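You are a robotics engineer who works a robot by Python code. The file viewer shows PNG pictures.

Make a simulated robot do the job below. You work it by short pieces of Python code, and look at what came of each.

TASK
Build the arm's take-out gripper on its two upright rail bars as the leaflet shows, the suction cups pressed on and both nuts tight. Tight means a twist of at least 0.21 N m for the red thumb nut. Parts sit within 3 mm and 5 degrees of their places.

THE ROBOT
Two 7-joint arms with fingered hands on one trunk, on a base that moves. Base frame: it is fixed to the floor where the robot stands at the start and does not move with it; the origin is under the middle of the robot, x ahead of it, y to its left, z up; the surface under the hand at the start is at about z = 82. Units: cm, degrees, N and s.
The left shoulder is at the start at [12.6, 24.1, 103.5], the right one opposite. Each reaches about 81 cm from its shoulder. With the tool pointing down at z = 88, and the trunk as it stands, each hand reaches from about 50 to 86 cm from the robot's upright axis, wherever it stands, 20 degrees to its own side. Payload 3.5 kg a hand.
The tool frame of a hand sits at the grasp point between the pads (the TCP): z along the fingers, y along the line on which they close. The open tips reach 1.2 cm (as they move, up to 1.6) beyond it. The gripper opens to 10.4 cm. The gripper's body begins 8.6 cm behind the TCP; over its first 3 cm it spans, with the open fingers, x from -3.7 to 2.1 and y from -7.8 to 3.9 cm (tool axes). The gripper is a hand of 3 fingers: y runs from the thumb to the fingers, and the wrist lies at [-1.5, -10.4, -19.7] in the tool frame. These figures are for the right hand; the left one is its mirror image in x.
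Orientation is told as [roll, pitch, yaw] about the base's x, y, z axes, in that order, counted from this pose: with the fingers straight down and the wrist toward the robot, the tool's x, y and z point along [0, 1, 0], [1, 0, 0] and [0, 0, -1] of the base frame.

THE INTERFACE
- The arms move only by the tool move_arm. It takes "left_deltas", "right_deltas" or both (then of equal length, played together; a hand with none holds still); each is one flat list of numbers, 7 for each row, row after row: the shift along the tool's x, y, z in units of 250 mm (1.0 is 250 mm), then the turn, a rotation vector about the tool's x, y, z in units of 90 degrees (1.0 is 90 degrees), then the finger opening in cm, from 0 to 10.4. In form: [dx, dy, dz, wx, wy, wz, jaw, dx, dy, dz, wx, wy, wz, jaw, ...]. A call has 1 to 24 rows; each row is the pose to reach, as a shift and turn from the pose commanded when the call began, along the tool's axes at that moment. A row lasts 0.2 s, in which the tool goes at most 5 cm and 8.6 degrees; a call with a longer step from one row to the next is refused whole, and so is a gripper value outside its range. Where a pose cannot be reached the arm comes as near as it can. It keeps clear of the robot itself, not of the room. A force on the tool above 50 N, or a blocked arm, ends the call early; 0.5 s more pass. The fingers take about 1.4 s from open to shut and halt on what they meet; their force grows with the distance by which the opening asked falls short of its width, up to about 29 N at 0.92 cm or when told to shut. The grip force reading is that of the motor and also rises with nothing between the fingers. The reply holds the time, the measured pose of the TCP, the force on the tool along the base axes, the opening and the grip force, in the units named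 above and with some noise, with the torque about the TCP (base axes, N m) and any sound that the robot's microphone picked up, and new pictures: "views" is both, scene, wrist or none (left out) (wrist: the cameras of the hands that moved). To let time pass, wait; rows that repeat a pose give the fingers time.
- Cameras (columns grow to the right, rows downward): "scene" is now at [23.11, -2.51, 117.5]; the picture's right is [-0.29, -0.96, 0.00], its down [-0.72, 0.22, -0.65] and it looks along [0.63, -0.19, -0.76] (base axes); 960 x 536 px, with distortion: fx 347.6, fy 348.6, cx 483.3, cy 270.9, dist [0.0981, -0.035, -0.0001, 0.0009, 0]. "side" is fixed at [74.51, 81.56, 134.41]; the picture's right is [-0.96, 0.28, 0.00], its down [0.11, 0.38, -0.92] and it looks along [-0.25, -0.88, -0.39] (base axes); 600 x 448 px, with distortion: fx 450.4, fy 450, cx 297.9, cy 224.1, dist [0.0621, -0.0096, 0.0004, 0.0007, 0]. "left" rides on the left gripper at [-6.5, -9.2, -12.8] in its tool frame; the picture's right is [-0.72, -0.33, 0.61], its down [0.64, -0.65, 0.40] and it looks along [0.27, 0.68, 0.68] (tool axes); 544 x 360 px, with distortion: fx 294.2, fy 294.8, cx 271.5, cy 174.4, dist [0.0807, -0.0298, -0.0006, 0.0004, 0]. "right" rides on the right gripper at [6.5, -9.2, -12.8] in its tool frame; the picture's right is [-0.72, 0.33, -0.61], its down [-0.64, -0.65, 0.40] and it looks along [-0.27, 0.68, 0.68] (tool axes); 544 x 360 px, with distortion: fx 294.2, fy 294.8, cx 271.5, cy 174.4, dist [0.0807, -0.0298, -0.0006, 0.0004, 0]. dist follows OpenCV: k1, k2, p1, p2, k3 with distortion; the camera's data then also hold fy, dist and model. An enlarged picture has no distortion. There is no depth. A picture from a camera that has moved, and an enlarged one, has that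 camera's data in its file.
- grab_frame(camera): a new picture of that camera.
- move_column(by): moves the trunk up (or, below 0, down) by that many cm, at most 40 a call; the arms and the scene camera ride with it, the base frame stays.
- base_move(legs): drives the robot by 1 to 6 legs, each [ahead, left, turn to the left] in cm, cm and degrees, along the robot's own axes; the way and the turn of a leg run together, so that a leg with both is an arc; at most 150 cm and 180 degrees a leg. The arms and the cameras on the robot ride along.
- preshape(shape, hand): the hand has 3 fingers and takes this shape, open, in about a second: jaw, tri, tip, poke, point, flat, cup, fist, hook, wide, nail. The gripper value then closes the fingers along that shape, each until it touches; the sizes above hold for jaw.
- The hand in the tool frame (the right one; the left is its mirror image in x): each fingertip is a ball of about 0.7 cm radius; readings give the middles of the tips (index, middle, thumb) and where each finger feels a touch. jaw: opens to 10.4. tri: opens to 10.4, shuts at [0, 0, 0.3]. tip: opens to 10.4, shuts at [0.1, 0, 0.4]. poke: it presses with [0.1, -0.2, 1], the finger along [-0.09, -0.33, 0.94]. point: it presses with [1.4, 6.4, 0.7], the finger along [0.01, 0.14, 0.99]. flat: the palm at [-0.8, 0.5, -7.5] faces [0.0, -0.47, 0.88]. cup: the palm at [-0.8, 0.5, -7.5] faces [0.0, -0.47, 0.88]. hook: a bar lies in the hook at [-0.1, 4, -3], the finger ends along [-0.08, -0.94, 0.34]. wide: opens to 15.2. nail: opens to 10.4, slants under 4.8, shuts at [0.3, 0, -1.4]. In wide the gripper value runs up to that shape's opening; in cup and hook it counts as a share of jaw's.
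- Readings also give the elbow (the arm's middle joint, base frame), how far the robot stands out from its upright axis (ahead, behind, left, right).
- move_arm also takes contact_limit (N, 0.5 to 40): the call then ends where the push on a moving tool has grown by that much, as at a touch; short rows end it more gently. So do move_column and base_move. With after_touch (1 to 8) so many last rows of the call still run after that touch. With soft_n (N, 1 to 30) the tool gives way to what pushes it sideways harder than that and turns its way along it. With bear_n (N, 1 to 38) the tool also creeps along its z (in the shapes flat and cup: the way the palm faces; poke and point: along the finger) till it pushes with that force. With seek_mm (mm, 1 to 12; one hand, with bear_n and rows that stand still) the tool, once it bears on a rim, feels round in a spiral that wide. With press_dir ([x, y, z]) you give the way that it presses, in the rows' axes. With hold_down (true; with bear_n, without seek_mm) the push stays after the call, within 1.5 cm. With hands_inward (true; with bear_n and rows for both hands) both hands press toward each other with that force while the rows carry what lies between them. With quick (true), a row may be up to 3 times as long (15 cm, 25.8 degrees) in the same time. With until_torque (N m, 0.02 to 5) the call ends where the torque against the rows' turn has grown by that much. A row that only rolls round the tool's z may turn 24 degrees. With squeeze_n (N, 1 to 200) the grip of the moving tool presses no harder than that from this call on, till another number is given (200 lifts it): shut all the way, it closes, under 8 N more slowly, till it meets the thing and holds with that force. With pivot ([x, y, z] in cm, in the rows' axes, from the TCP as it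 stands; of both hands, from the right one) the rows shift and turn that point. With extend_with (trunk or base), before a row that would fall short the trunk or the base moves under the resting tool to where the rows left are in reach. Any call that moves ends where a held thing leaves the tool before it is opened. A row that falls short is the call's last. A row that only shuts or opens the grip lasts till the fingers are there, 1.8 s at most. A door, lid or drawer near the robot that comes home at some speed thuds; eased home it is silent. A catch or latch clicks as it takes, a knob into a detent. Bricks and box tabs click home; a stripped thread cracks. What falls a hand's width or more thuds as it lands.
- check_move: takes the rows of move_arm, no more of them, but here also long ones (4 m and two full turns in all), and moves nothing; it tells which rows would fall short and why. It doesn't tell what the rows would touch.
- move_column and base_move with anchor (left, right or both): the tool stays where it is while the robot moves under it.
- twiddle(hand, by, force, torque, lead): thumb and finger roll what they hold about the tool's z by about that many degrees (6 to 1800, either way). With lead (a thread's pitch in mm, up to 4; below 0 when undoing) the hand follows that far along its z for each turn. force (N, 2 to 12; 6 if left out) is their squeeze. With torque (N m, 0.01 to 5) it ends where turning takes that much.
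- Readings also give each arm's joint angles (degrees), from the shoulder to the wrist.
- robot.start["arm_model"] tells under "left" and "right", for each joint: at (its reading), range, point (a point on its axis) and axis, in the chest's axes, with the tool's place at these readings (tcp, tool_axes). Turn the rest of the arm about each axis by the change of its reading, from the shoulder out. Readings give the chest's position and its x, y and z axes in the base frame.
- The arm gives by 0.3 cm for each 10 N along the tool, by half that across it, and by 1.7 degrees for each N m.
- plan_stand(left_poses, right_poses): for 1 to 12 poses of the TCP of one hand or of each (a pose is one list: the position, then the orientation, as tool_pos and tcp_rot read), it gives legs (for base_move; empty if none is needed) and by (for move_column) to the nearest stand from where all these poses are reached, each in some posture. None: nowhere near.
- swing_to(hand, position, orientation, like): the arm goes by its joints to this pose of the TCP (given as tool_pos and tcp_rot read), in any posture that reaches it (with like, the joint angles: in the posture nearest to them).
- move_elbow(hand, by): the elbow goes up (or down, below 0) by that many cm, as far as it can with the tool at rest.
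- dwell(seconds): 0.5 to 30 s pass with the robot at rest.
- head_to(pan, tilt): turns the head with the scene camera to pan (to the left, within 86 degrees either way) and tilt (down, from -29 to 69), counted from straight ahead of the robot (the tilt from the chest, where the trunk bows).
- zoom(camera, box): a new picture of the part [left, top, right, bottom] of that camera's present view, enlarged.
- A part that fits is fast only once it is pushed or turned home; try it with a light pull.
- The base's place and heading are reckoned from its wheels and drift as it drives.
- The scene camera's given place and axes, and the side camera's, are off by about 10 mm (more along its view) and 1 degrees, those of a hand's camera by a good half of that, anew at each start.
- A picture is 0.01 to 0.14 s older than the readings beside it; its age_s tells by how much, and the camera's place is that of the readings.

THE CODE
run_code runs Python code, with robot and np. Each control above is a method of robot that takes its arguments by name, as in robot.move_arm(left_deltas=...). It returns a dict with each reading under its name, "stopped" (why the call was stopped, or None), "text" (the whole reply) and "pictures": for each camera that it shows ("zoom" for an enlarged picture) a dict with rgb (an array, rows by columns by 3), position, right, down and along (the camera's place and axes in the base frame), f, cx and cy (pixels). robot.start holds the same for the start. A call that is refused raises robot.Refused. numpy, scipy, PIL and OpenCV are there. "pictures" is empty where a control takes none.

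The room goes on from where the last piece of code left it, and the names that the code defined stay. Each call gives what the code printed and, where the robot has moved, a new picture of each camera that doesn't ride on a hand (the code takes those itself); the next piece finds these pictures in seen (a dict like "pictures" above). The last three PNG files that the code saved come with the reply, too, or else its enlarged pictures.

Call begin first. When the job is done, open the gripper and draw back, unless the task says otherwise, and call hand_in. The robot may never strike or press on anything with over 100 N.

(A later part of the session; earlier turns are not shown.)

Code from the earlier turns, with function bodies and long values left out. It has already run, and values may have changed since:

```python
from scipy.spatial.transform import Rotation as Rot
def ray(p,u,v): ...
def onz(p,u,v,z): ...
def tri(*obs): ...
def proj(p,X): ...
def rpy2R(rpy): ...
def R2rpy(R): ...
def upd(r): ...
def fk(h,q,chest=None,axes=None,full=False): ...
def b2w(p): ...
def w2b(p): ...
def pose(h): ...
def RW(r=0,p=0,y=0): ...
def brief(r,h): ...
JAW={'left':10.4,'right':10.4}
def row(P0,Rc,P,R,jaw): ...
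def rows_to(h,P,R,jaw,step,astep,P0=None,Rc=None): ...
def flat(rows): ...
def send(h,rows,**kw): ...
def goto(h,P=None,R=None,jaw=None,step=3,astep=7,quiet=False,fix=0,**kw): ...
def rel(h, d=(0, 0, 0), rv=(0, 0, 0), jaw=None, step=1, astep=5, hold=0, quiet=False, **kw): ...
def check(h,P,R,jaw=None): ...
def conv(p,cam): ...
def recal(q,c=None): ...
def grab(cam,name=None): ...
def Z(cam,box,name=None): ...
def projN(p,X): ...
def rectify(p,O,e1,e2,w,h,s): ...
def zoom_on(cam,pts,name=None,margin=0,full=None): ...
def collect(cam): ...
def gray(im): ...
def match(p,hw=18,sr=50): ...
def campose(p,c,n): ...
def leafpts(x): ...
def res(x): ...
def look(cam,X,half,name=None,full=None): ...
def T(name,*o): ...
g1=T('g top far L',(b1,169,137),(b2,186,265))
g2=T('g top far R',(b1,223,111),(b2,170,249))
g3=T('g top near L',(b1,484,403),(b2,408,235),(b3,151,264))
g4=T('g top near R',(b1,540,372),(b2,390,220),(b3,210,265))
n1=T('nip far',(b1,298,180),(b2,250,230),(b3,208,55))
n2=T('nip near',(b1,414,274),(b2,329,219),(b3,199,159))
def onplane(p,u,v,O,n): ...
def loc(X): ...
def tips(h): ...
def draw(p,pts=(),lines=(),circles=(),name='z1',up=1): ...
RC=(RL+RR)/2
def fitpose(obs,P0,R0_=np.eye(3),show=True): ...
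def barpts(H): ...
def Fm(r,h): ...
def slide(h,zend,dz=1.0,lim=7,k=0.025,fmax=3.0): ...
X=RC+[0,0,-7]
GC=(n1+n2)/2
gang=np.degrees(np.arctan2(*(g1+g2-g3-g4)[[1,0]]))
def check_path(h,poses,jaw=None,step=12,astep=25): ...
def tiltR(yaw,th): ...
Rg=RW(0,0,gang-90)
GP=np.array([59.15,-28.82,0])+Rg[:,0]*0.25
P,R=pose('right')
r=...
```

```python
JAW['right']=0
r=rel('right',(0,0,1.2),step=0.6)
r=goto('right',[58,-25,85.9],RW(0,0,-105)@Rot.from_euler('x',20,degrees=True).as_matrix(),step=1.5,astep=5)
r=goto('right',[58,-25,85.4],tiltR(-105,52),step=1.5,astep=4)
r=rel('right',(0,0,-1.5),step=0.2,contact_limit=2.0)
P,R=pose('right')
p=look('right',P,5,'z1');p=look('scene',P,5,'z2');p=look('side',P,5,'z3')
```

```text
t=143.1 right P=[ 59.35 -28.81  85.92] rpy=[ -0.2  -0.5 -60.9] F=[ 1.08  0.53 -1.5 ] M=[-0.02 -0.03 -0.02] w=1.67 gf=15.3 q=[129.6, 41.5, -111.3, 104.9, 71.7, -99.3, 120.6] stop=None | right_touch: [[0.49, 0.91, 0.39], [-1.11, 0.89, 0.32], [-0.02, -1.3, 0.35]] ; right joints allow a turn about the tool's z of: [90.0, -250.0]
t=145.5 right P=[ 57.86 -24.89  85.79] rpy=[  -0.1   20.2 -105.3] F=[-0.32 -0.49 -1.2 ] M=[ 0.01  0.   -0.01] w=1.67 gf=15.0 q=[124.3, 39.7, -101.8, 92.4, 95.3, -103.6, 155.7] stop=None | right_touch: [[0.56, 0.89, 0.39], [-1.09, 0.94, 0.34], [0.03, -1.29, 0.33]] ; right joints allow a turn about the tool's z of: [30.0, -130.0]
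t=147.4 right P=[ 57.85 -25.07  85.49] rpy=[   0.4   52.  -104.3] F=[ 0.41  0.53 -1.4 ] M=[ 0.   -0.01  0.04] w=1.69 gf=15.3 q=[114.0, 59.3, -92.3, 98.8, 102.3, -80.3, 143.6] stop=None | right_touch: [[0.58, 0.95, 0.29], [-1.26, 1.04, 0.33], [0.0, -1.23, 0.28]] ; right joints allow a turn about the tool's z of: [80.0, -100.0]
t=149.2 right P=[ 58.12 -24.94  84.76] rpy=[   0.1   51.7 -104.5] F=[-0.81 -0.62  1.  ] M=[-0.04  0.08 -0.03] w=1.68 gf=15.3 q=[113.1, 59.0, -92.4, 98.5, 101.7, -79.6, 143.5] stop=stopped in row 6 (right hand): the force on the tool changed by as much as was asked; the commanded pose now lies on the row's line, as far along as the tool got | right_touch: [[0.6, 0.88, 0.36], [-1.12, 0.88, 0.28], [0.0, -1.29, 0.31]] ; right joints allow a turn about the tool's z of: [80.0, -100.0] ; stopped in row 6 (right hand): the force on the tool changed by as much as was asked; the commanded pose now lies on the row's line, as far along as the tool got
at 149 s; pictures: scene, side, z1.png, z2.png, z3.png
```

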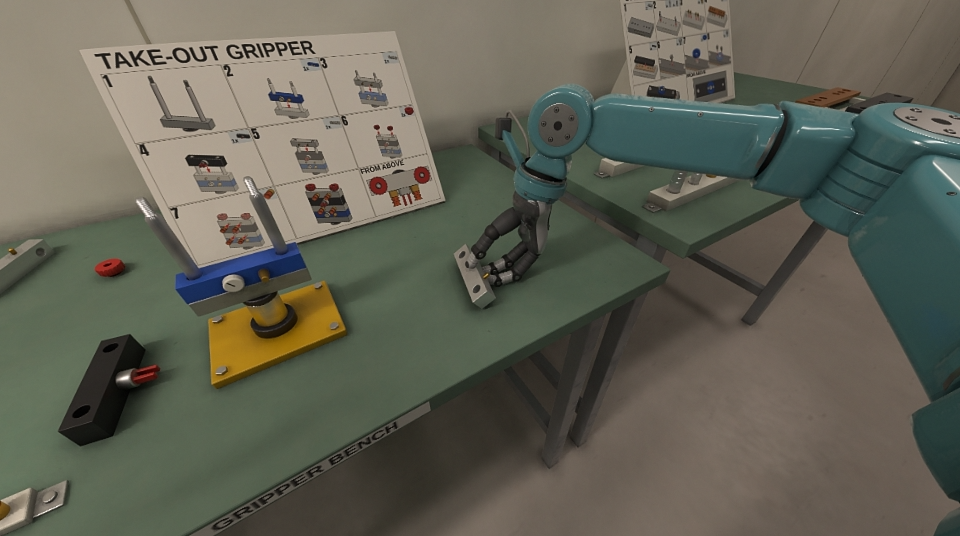

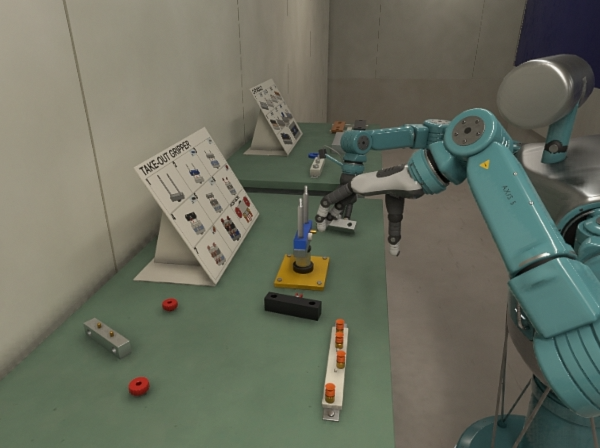

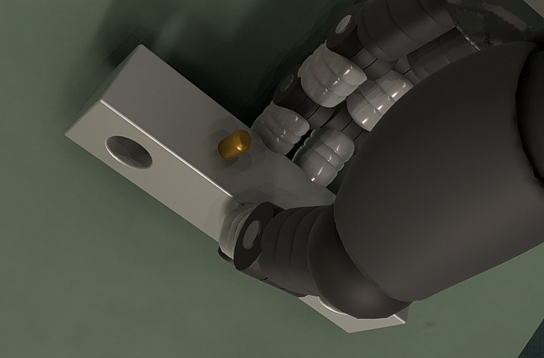

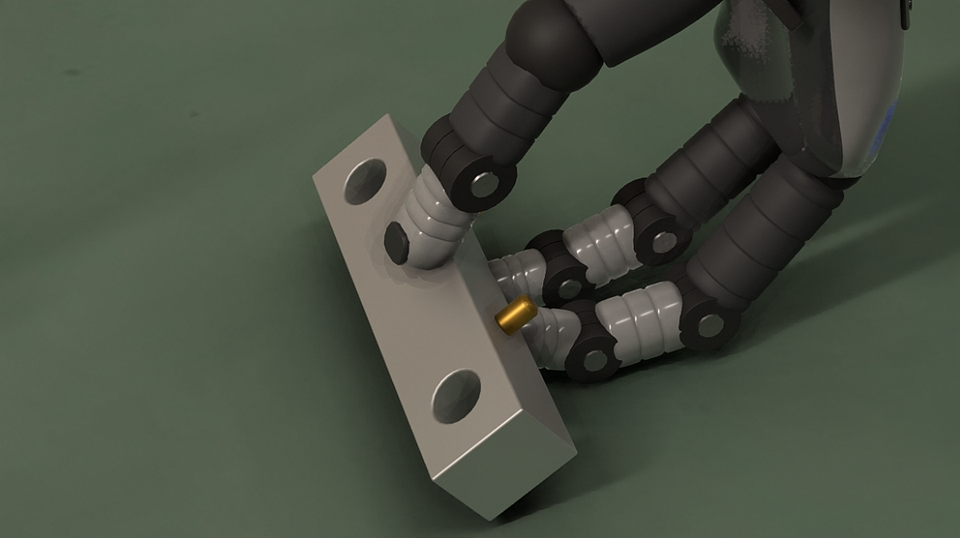

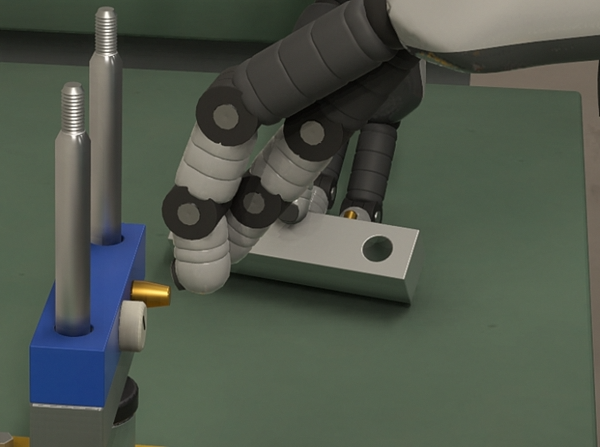

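```python
P,R=pose('right');out=np.array([R[0,1],R[1,1],0]);out/=np.linalg.norm(out)
r=rel('right',(0,0,0.1),jaw=2.2,hold=2)
r=rel('right',(0,0,0.15),jaw=2.9,hold=2)
p=look('scene',P,5,'z1')
r=rel('right',out*2.8,step=0.2,contact_limit=6)
p=look('scene',P,5,'z2')
```

```text
t=150.2 right P=[ 58.11 -24.91  84.91] rpy=[   0.2   52.  -104.4] F=[-0.44  1.34  0.5 ] M=[-0.02  0.    0.02] w=2.06 gf=0.1 q=[113.2, 59.0, -92.3, 98.6, 101.8, -79.7, 143.5] stop=None | left_mean force: [0.02, -0.12, 0.34] ; right_mean force: [0.17, 0.38, 0.18] ; right_touch: [-, [-1.24, 3.64, -0.08], -] ; right joints allow a turn about the tool's z of: [80.0, -100.0]
t=150.9 right P=[ 57.97 -24.77  85.11] rpy=[   0.2   52.  -104.5] F=[0.01 1.79 3.5 ] M=[-0.01  0.05 -0.07] w=2.86 gf=0.0 q=[113.4, 59.0, -92.2, 98.5, 101.9, -79.9, 143.6] stop=None | left_mean force: [0.22, 0.38, 0.11] ; right_mean force: [1.04, 1.2, 3.28] ; right_touch: [-, [-1.11, 4.08, -0.24], -] ; right joints allow a turn about the tool's z of: [80.0, -100.0]
t=154.4 right P=[ 57.33 -27.84  85.23] rpy=[   0.3   51.8 -104.4] F=[1.13 1.11 5.7 ] M=[-0.08  0.06  0.03] w=2.87 gf=0.0 q=[113.1, 62.8, -91.5, 98.4, 102.3, -81.3, 139.8] stop=None | right_touch: [-, [-1.05, 4.15, -0.15], -] ; right joints allow a turn about the tool's z of: [80.0, -90.0]
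at 154 s; pictures: scene, side, z1.png, z2.png
```

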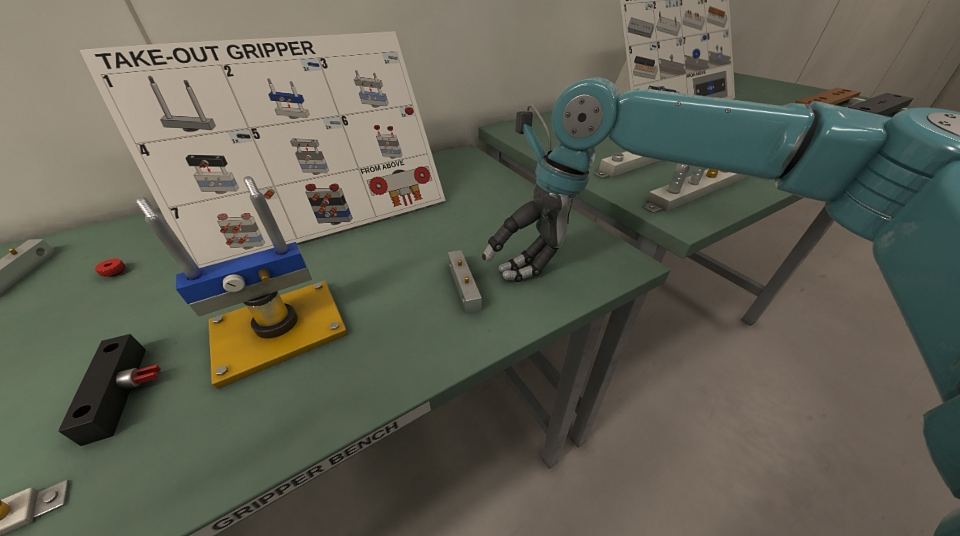

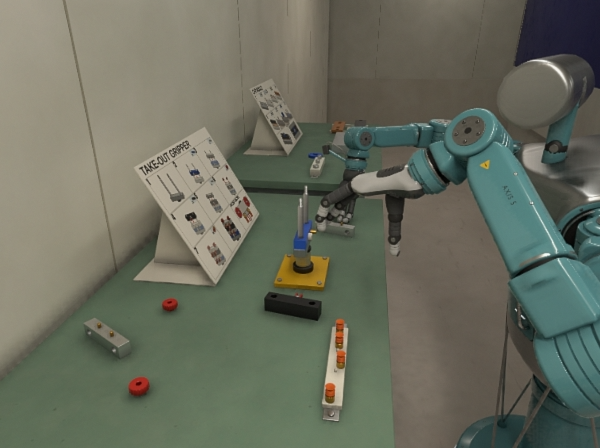

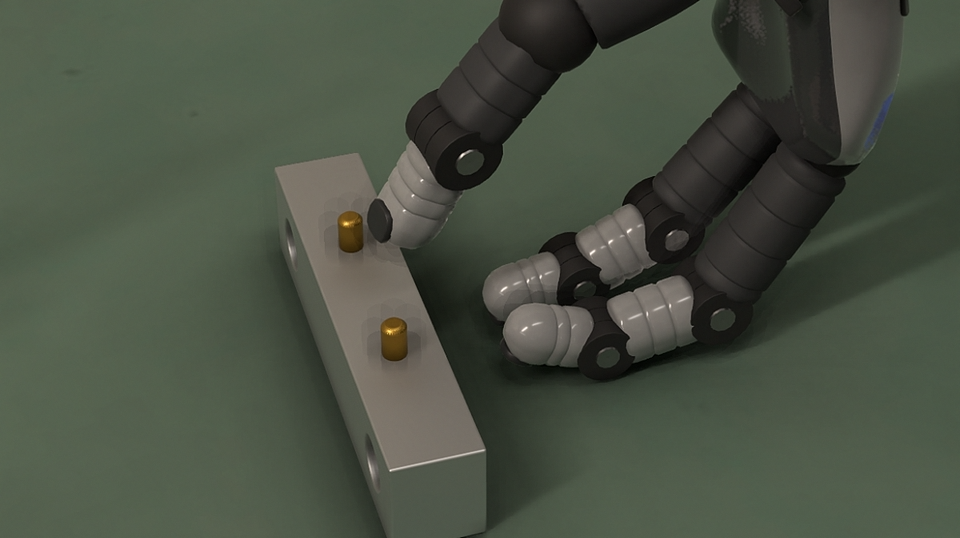

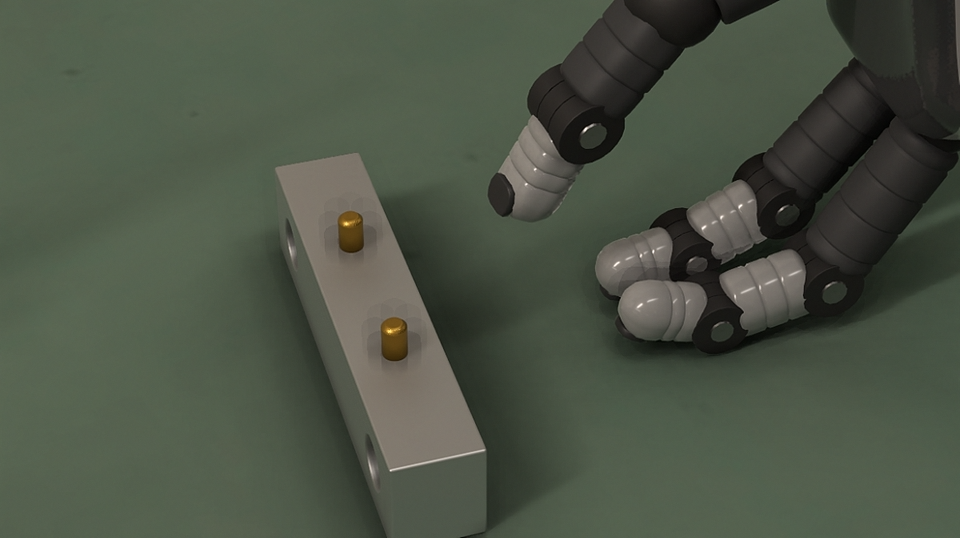

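```python
r=rel('right',out*1+[0,0,5],step=1)
goto('right',[58,-26,95],RW(0,0,-60),step=2)
goto('right',[56,-26,96],RW(0,0,-15),step=2)
r=upd(robot.preshape(shape='wide',hand='right'));brief(r,'right');print(r['right_fingertips'])
r=rel('right',jaw=12.6,hold=3);print(r['right_fingertips'])
goto('left',[48,27,108],RW(0,-15,0))
X=[58,-22.5,84]
b1=look('scene',X,5,'z1');b2=look('side',X,5,'z2');b3=look('right',X,7,'z3')
```

```text
t=156.1 right P=[ 57.05 -28.98  89.94] rpy=[   0.2   51.8 -104.5] F=[-0.04  0.31 -0.1 ] M=[ 0.    0.02 -0.02] w=2.88 gf=0.0 q=[117.3, 63.4, -88.1, 96.7, 105.2, -88.4, 139.2] stop=None | right joints allow a turn about the tool's z of: [70.0, -90.0]
t=158.6 right P=[ 58.03 -25.9   95.  ] rpy=[  0.    0.5 -60.1] F=[ 0.35 -0.49  0.4 ] M=[ 0.03 -0.03 -0.01] w=2.88 gf=0.1 q=[140.6, 36.7, -110.2, 102.1, 83.2, -103.6, 117.3] stop=None | right joints allow a turn about the tool's z of: [80.0, -200.0]
t=160.5 right P=[ 55.95 -25.82  95.92] rpy=[ -0.5  -0.4 -15.2] F=[-0.09 -0.04 -0.3 ] M=[ 0.01  0.05 -0.02] w=2.88 gf=0.1 q=[143.4, 54.3, -107.1, 118.0, 77.1, -83.3, 77.5] stop=None | right joints allow a turn about the tool's z of: [130.0, -180.0]
t=161.4 right P=[ 55.96 -25.85  95.92] rpy=[ -0.4  -0.3 -15.3] F=[0.59 0.62 0.3 ] M=[ 0.02 -0.    0.  ] w=14.78 gf=0.1 q=[143.4, 54.3, -107.1, 117.9, 77.2, -83.4, 77.6] stop=None | 
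[[0.62, 8.1, -1.38], [-1.15, 8.15, -1.14], [-0.02, -8.17, -1.3]]
t=163.3 right P=[ 55.96 -25.84  95.92] rpy=[ -0.4  -0.3 -15.3] F=[ 0.18 -0.36  0.5 ] M=[-0.01  0.03  0.02] w=12.44 gf=0.1 q=[143.4, 54.3, -107.1, 117.9, 77.2, -83.4, 77.6] stop=None | left_mean force: [-0.12, 0.06, -0.01] ; right_mean force: [0.15, 0.02, -0.04] ; right joints allow a turn about the tool's z of: [130.0, -180.0]
[[0.59, 6.99, -0.25], [-1.09, 6.92, -0.22], [-0.03, -6.94, -0.46]]
t=164.3 left P=[ 47.97  26.93 108.3 ] rpy=[ -0.2 -14.8   0.1] F=[ 0.22 -0.23 -0.4 ] M=[ 0.01 -0.    0.  ] w=10.37 gf=0.1 q=[118.5, 63.5, -45.4, 129.0, 80.4, -105.3, 57.3] stop=None | left joints allow a turn about the tool's z of: [190.0, -90.0]
at 164 s; pictures: scene, side, z1.png, z2.png, z3.png
```

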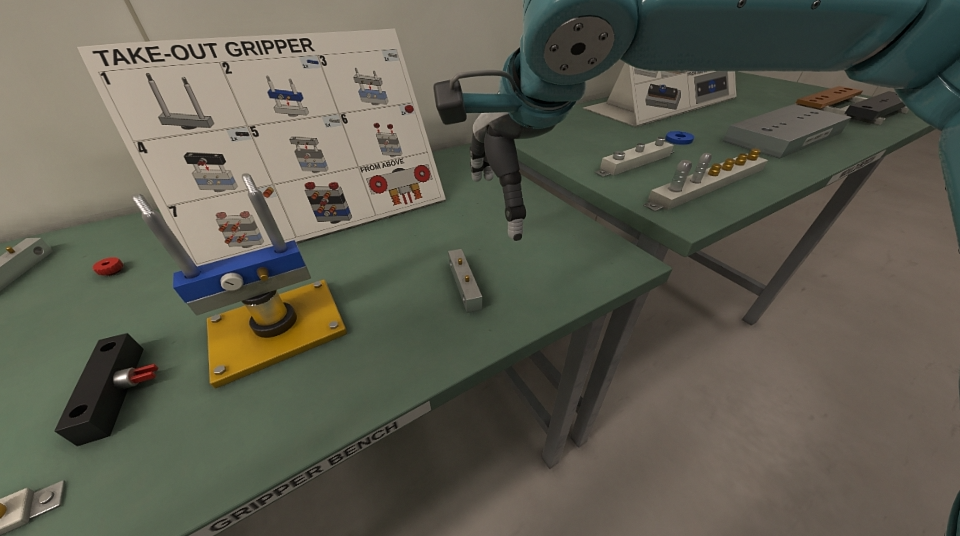

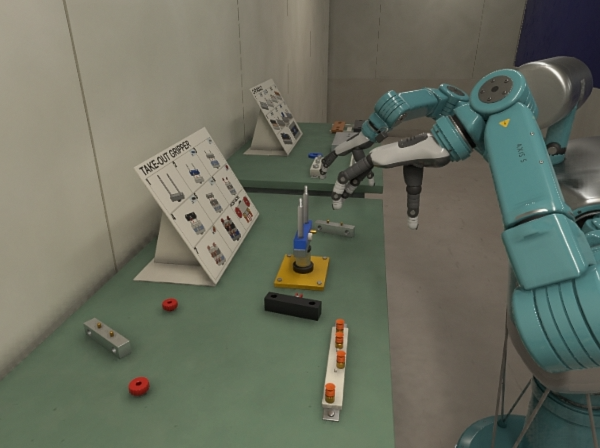

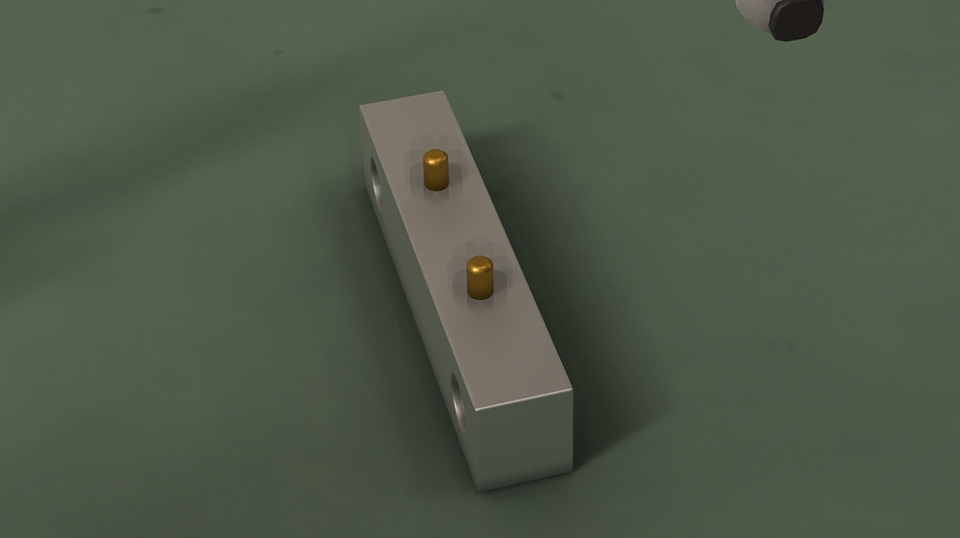

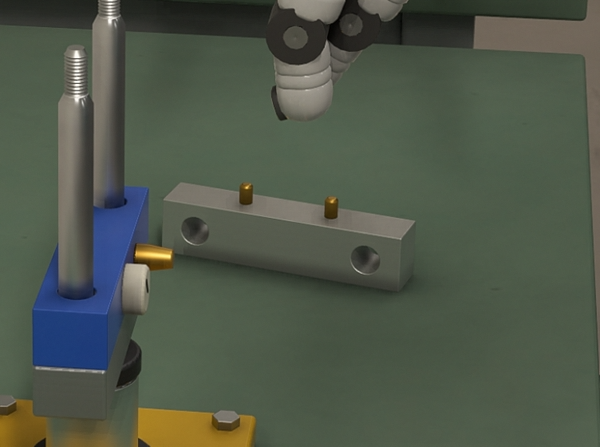

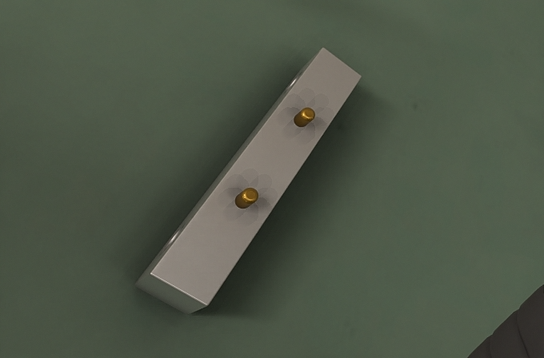

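```python
g1=T('farL',(b1,360,105),(b2,163,200),(b3,323,47));g2=T('farR',(b1,443,91),(b2,180,183),(b3,362,75))
g3=T('nearL',(b1,475,409),(b2,401,239),(b3,150,273));g4=T('nearR',(b1,573,388),(b2,416,221),(b3,208,305))
GC=(g1+g2+g3+g4)/4;gang=np.degrees(np.arctan2(*(g1+g2-g3-g4)[[1,0]]));print(GC,gang)
r=rel('right',jaw=10.7,hold=3,quiet=True);print(r['right_grip_width'],r['right_fingertips'])
r=rel('right',jaw=12.4,hold=3,quiet=True);print(r['right_grip_width'],r['right_fingertips'])
check_path('right',[([58,-23,90],RW(-42,0,gang)),([58,-23,83.6],RW(-42,0,gang)),([58,-23,86],RW(0,0,gang)),([58,-24,83.6],RW(42,0,-20))])
```

```text
farL [ 64.26 -22.58  84.66] [0.02 0.05 0.06]
farR [ 63.78 -24.67  84.65] [0.05 0.05 0.09]
nearL [ 53.45 -19.97  84.69] [0.03 0.06 0.08]
nearR [ 52.95 -22.08  84.69] [0.03 0.07 0.09]
[ 58.61 -22.32  84.67] -13.516726105783194
10.87 [[0.64, 5.93, 0.16], [-1.12, 6.11, 0.34], [0.01, -6.1, 0.1]]
12.25 [[0.61, 6.8, -0.32], [-1.01, 6.88, -0.24], [0.02, -6.98, -0.39]]
7 every row is in reach
at 167 s; pictures: scene, side
```

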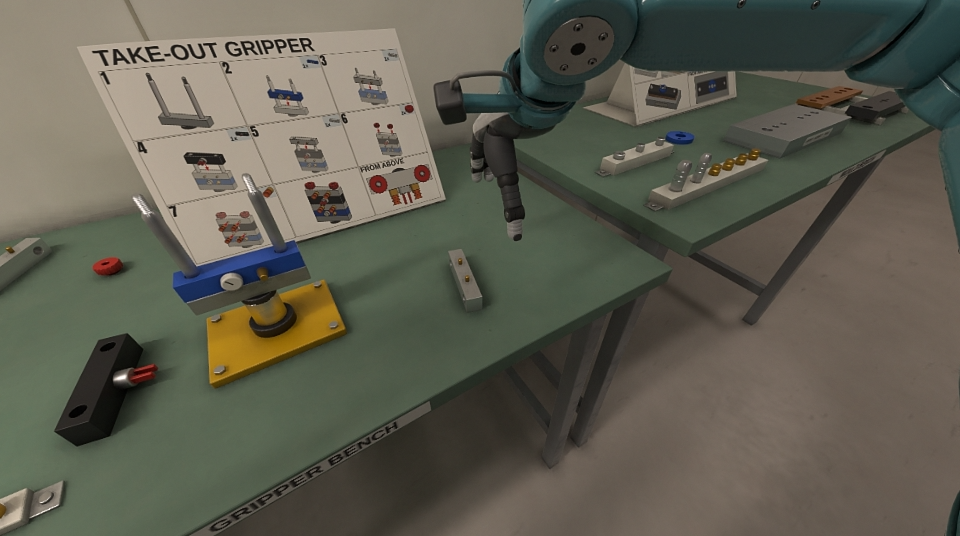

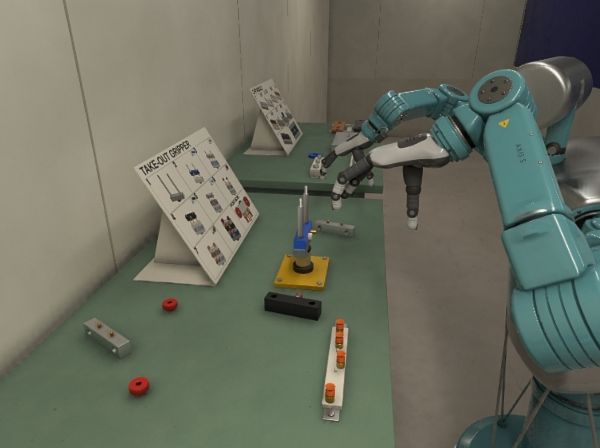

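```python
hdir=RW(0,0,gang)[:,0];adir=RW(0,0,gang)[:,1]
GP=np.array([GC[0],GC[1],83.66])+hdir*0.48
Rg=RW(-42,0,gang)
goto('right',GP+[0,0,6],Rg,step=2,astep=5)
goto('right',GP+[0,0,2.5],Rg,step=1)
P,R=pose('right')
r=rel('right',GP-P,step=0.4,contact_limit=3)
def barloc(X): d=X-np.array([GC[0],GC[1],83.38]);return np.c_[d@adir,d@hdir,d[:,2]]
print(barloc(tips('right')))
p=look('right',GP,7,'z1');p=look('scene',GP,6,'z2');p=look('side',GP,6,'z3')
```

```text
t=169.6 right P=[ 58.75 -21.76  89.77] rpy=[-41.8   0.1 -13.1] F=[-0.27 -0.13  0.  ] M=[0. 0. 0.] w=12.25 gf=0.1 q=[136.2, 17.8, -119.8, 99.5, 72.5, -100.9, 72.8] stop=None | right joints allow a turn about the tool's z of: [60.0, -130.0]
t=170.9 right P=[ 58.83 -21.92  86.09] rpy=[-41.7   0.1 -13.6] F=[ 0.44 -0.67 -0.1 ] M=[0.01 0.   0.02] w=12.25 gf=0.0 q=[132.0, 17.3, -121.3, 99.8, 69.7, -99.9, 76.5] stop=None | right joints allow a turn about the tool's z of: [60.0, -140.0]
t=172.8 right P=[ 58.5  -21.76  83.62] rpy=[-42.1   0.  -13.6] F=[0.14 0.63 1.1 ] M=[ 0.01 -0.    0.03] w=12.25 gf=0.1 q=[128.0, 16.3, -122.8, 99.2, 67.3, -99.0, 79.1] stop=None | right joints allow a turn about the tool's z of: [70.0, -140.0]
[[ 6.56  1.18  0.07]
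 [ 6.64 -0.08  1.1 ]
 [-7.22  0.81  0.52]]
at 173 s; pictures: scene, side, z1.png, z2.png, z3.png
```

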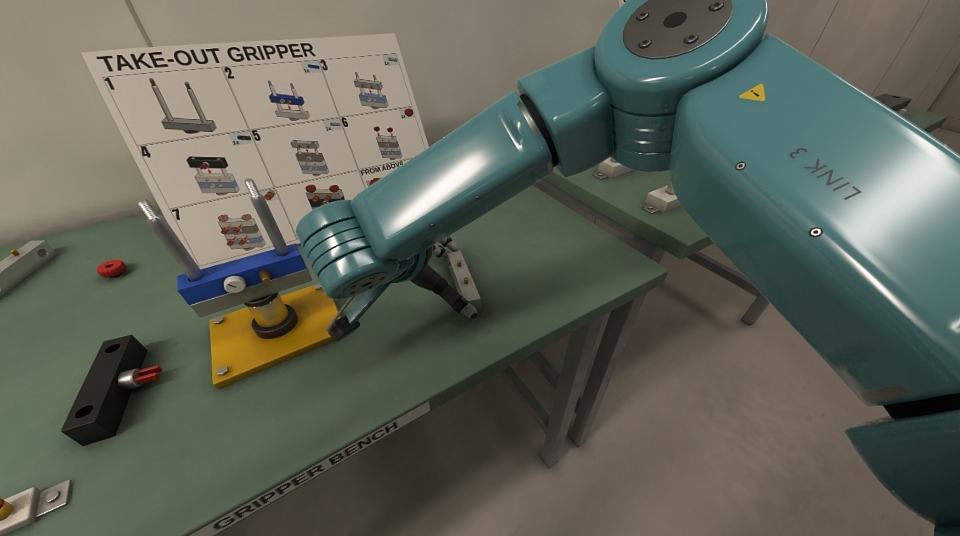

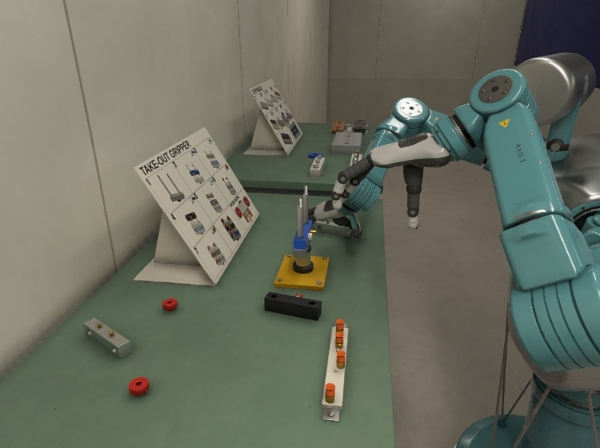

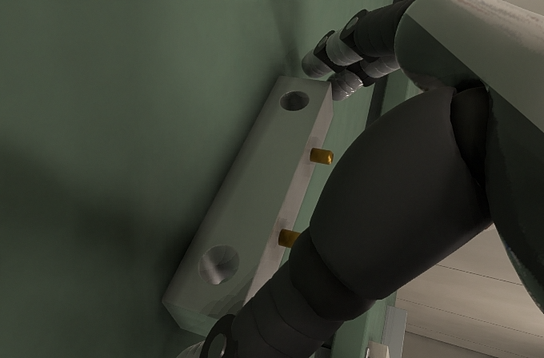

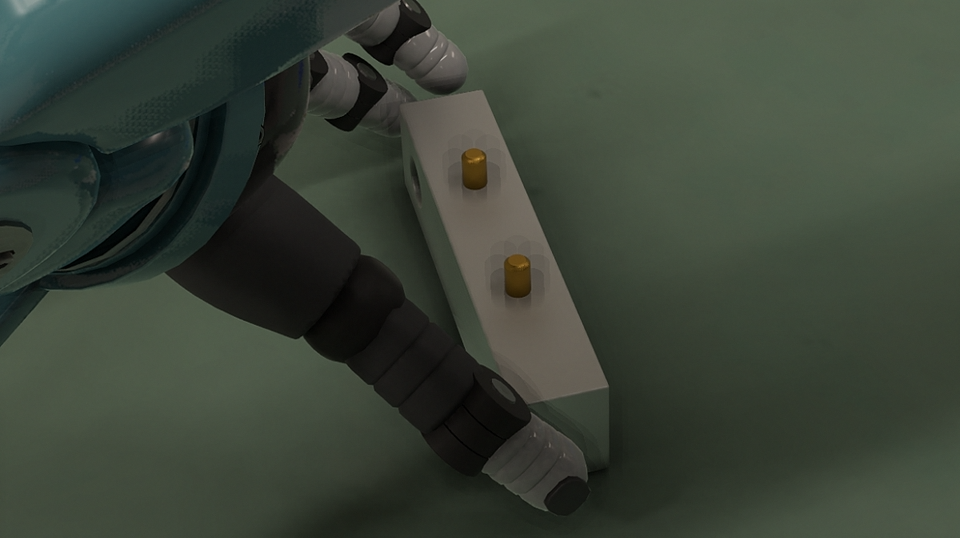

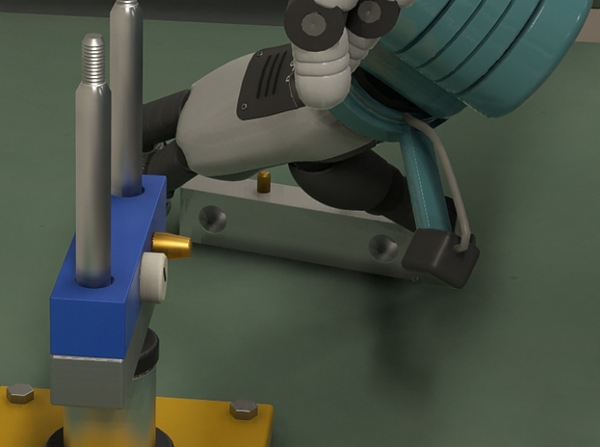

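```python
r=rel('right',adir*0.25-hdir*0.08,step=0.4,hold=1)
r=rel('right',jaw=11.4,hold=2)
r=rel('right',jaw=8,hold=4,squeeze_n=15)
print(barloc(tips('right')))
p=look('scene',GP,6,'z1')
r=rel('right',(0,0,1.5),step=0.4,hold=2)
p=look('scene',GP,6,'z2');p=look('right',GP+[0,0,1.5],7,'z3')
```

```text
t=173.3 right P=[ 58.77 -21.8   83.52] rpy=[-42.1   0.  -13.5] F=[-0.81 -0.17  0.2 ] M=[0.03 0.01 0.  ] w=12.25 gf=0.0 q=[127.8, 16.3, -122.9, 98.6, 67.1, -98.7, 78.6] stop=None | right joints allow a turn about the tool's z of: [70.0, -140.0]
t=175.0 right P=[ 58.84 -21.9   83.51] rpy=[-42.1   0.  -13.5] F=[-0.13  0.27  1.6 ] M=[ 0.01 -0.02  0.02] w=11.43 gf=5.3 q=[127.9, 16.3, -122.8, 98.5, 67.1, -98.7, 78.5] stop=None | left_mean force: [0.05, -0.11, 0.21] ; right_mean force: [-0.1, 0.27, 0.53] ; right_touch: [[0.55, 5.7, -0.21], [-1.13, 5.72, 0.12], [-0.02, -5.42, -0.6]] ; right joints allow a turn about the tool's z of: [70.0, -140.0]
t=176.2 right P=[ 58.86 -21.9   83.5 ] rpy=[-42.1   0.  -13.6] F=[0.72 0.58 1.7 ] M=[ 0.02 -0.04  0.02] w=11.38 gf=14.8 q=[127.8, 16.3, -122.8, 98.5, 67.1, -98.7, 78.6] stop=None | left_mean force: [0.1, 0.09, -0.05] ; right_mean force: [0.32, 0.18, 1.04] ; right_touch: [[0.58, 5.8, -0.16], [-1.11, 5.63, 0.12], [-0.01, -5.52, -0.67]] ; right joints allow a turn about the tool's z of: [70.0, -140.0]
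[[ 6.24  0.88 -0.35]
 [ 6.41 -0.45  0.87]
 [-5.84  0.46  0.05]]
t=177.5 right P=[ 58.68 -22.1   85.23] rpy=[-42.1   0.  -13.5] F=[-0.18 -0.09 -1.6 ] M=[0.01 0.02 0.03] w=11.35 gf=15.3 q=[129.4, 17.0, -121.7, 99.0, 68.0, -99.7, 77.2] stop=None | left_mean force: [-0.23, 0.24, -0.06] ; right_mean force: [-0.07, -0.03, -1.01] ; right_touch: [[0.61, 5.7, -0.11], [-1.1, 5.72, 0.1], [-0.02, -5.43, -0.62]] ; right joints allow a turn about the tool's z of: [70.0, -140.0]
at 178 s; pictures: scene, side, z1.png, z2.png, z3.png
```

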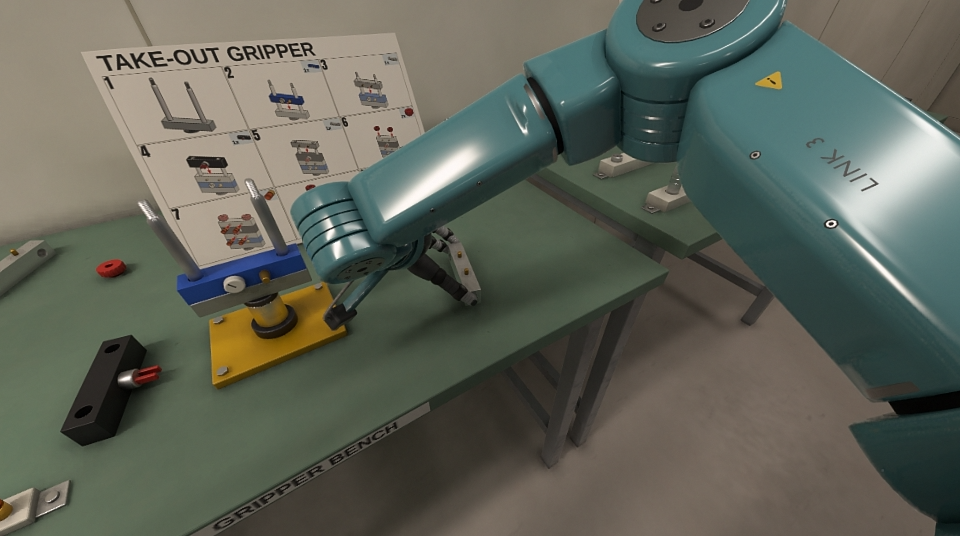

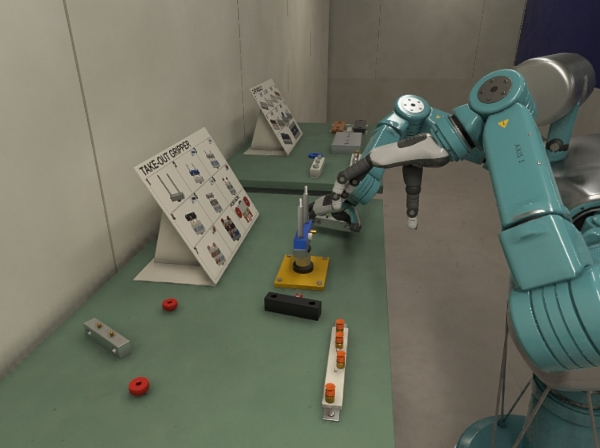

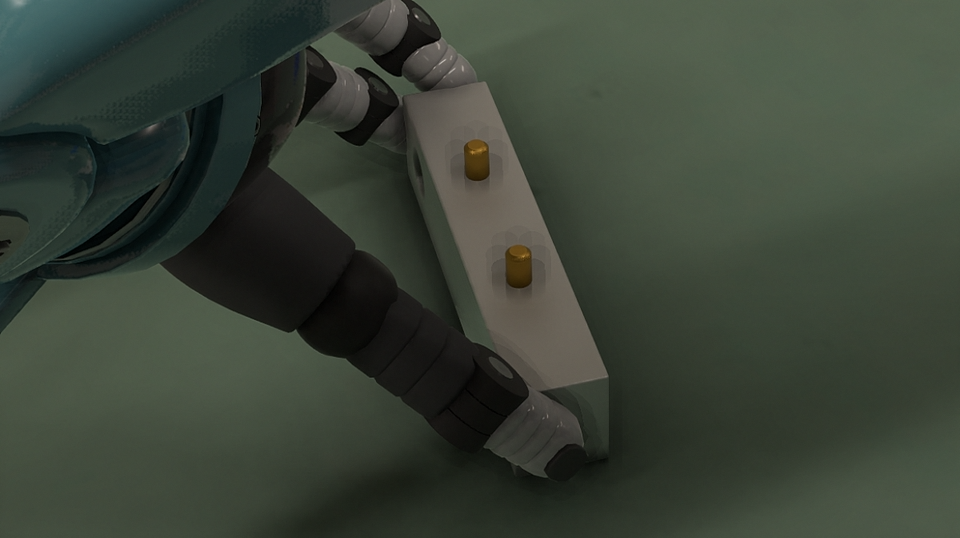

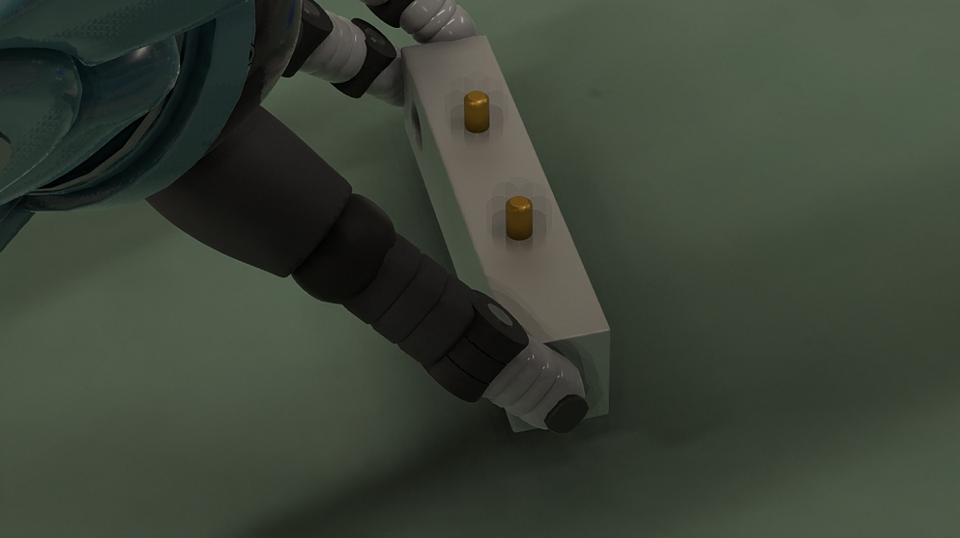

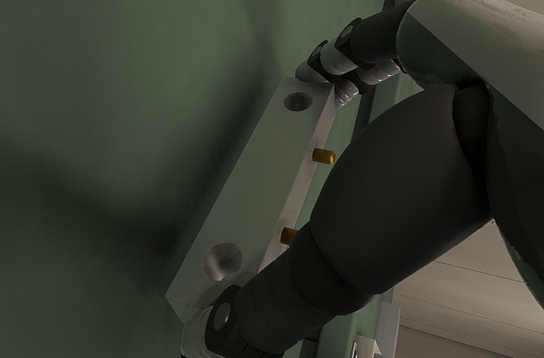

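```python
r=goto('right',[58,-23,85.2],RW(0,0,-20),step=1,astep=5)
r=goto('right',[58,-24,85.0],RW(43,0,-25),step=1,astep=5)
p=look('scene',pose('right')[0],6,'z1')
r=rel('right',(0,0,-1.7),step=0.2,contact_limit=2.0)
p=look('scene',pose('right')[0],6,'z2');p=look('side',pose('right')[0],6,'z3')
```

```text
t=179.7 right P=[ 58.1  -22.93  85.23] rpy=[  0.    0.  -20.3] F=[-0.36 -0.62 -1.5 ] M=[-0.01  0.03  0.02] w=11.16 gf=14.6 q=[130.3, 46.5, -113.1, 117.3, 63.1, -78.1, 95.0] stop=None | right_touch: [[0.65, 5.74, -0.03], [-1.13, 5.61, 0.17], [0.0, -5.62, -0.5]] ; right joints allow a turn about the tool's z of: [110.0, -220.0]
t=181.9 right P=[ 58.11 -23.93  84.94] rpy=[ 43.   -0.2 -25. ] F=[-0.27  0.31 -0.8 ] M=[-0.01 -0.    0.02] w=11.16 gf=15.3 q=[115.0, 74.4, -108.3, 127.1, 38.7, -41.3, 117.8] stop=None | right_touch: [[0.51, 5.65, -0.01], [-1.15, 5.64, 0.21], [-0.17, -5.59, -0.35]] ; right joints allow a turn about the tool's z of: [150.0, -360.0]
t=183.9 right P=[ 58.04 -24.01  83.83] rpy=[ 43.   -0.2 -25. ] F=[0.85 0.31 0.2 ] M=[-0.04 -0.08  0.01] w=11.18 gf=15.3 q=[112.8, 74.2, -108.3, 126.6, 35.8, -40.3, 119.3] stop=stopped in row 8 (right hand): the force on the tool changed by as much as was asked; the commanded pose now lies on the row's line, as far along as the tool got | right_touch: [[0.54, 5.65, 0.02], [-1.08, 5.55, 0.18], [-0.04, -5.67, -0.48]] ; right joints allow a turn about the tool's z of: [150.0, -360.0] ; stopped in row 8 (right hand): the force on the tool changed by as much as was asked; the commanded pose now lies on the row's line, as far along as the tool got
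at 184 s; pictures: scene, side, z1.png, z2.png, z3.png
```

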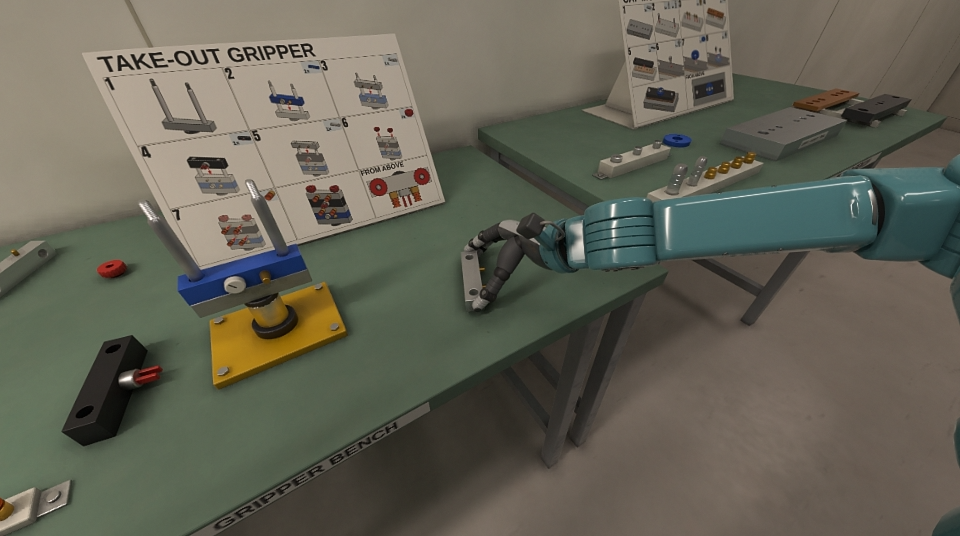

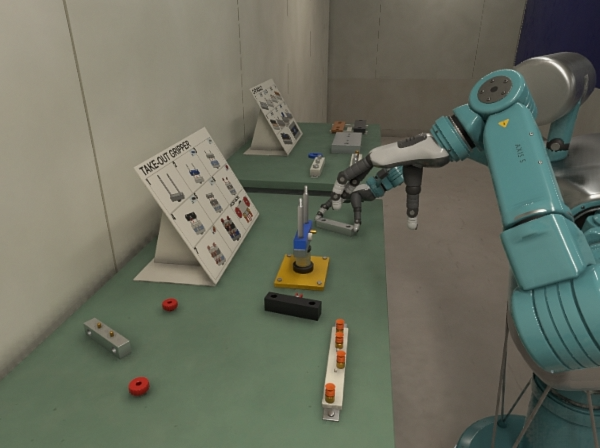

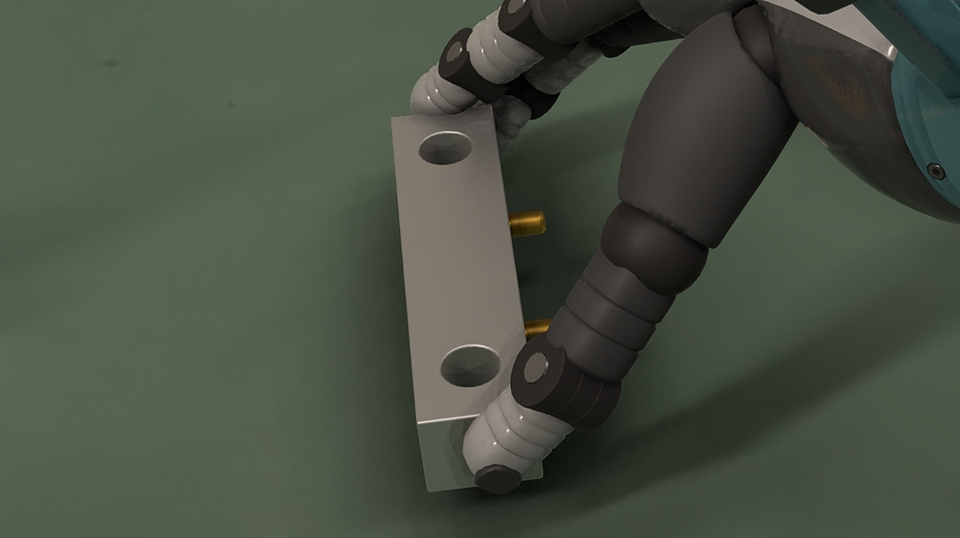

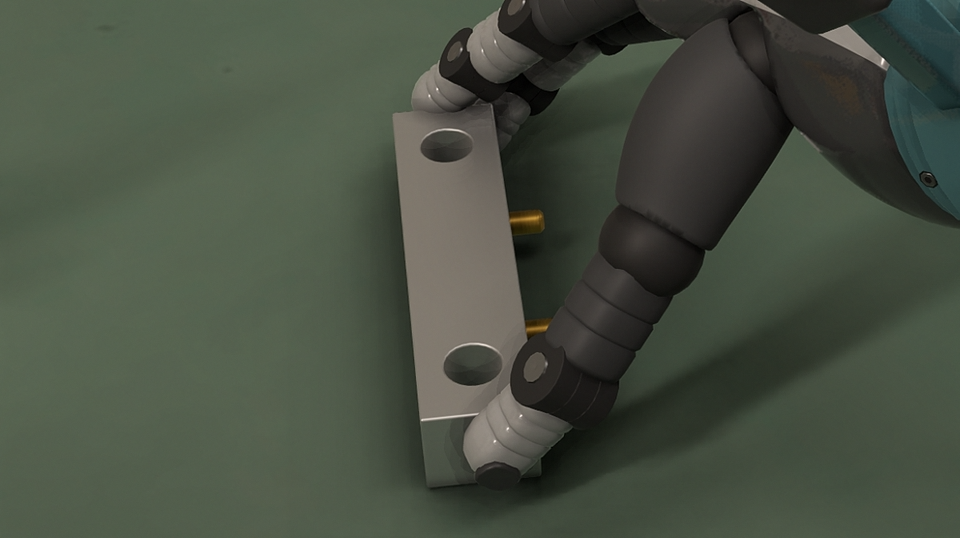

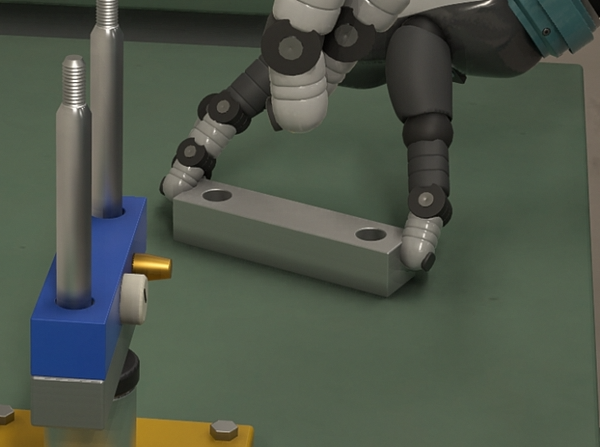

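```python
r=rel('right',jaw=12.8,hold=3)
r=rel('right',(0,-1,5),step=1)
r=goto('right',[57,-25,93],RW(0,0,30),step=2)
r=upd(robot.preshape(shape='jaw',hand='right'));JAW['right']=10.4
r=goto('right',[58,-23.5,91],RW(0,0,65),jaw=4,step=2)
X=[58,-23.5,83.5]
b1=look('scene',X,5,'z1');b2=look('side',X,5,'z2');b3=look('right',X,6,'z3')
```

```text
t=185.7 right P=[ 58.04 -24.01  83.84] rpy=[ 43.   -0.1 -25. ] F=[0.   0.22 0.1 ] M=[-0.   -0.01  0.03] w=12.8 gf=0.0 q=[112.9, 74.2, -108.4, 126.5, 36.2, -40.3, 119.1] stop=None | left_mean force: [-0.03, 0.16, 0.23] ; right_mean force: [-0.09, 0.04, -0.22] ; right joints allow a turn about the tool's z of: [150.0, -360.0]
t=187.3 right P=[ 58.31 -25.06  88.8 ] rpy=[ 43.   -0.1 -25. ] F=[0.81 0.84 0.3 ] M=[-0.01  0.    0.01] w=12.8 gf=0.0 q=[119.5, 76.7, -104.9, 126.9, 50.6, -43.6, 108.6] stop=None | right joints allow a turn about the tool's z of: [150.0, -30.0]
t=189.8 right P=[ 56.82 -24.97  93.12] rpy=[ 0.3  0.  30.2] F=[-0.   -0.45  0.8 ] M=[-0.01  0.02 -0.02] w=12.8 gf=0.1 q=[133.9, 62.8, -103.5, 110.8, 93.2, -59.9, 19.6] stop=None | right joints allow a turn about the tool's z of: [180.0, -160.0]
t=192.3 right P=[ 57.94 -23.41  91.  ] rpy=[-0.1  0.  65.1] F=[-0.49 -0.13  0.4 ] M=[-0.01 -0.03  0.01] w=3.77 gf=0.1 q=[122.4, 56.7, -96.6, 94.2, 116.9, -62.6, -31.4] stop=None | right joints allow a turn about the tool's z of: [210.0, -120.0]
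at 192 s; pictures: scene, side, z1.png, z2.png, z3.png
```

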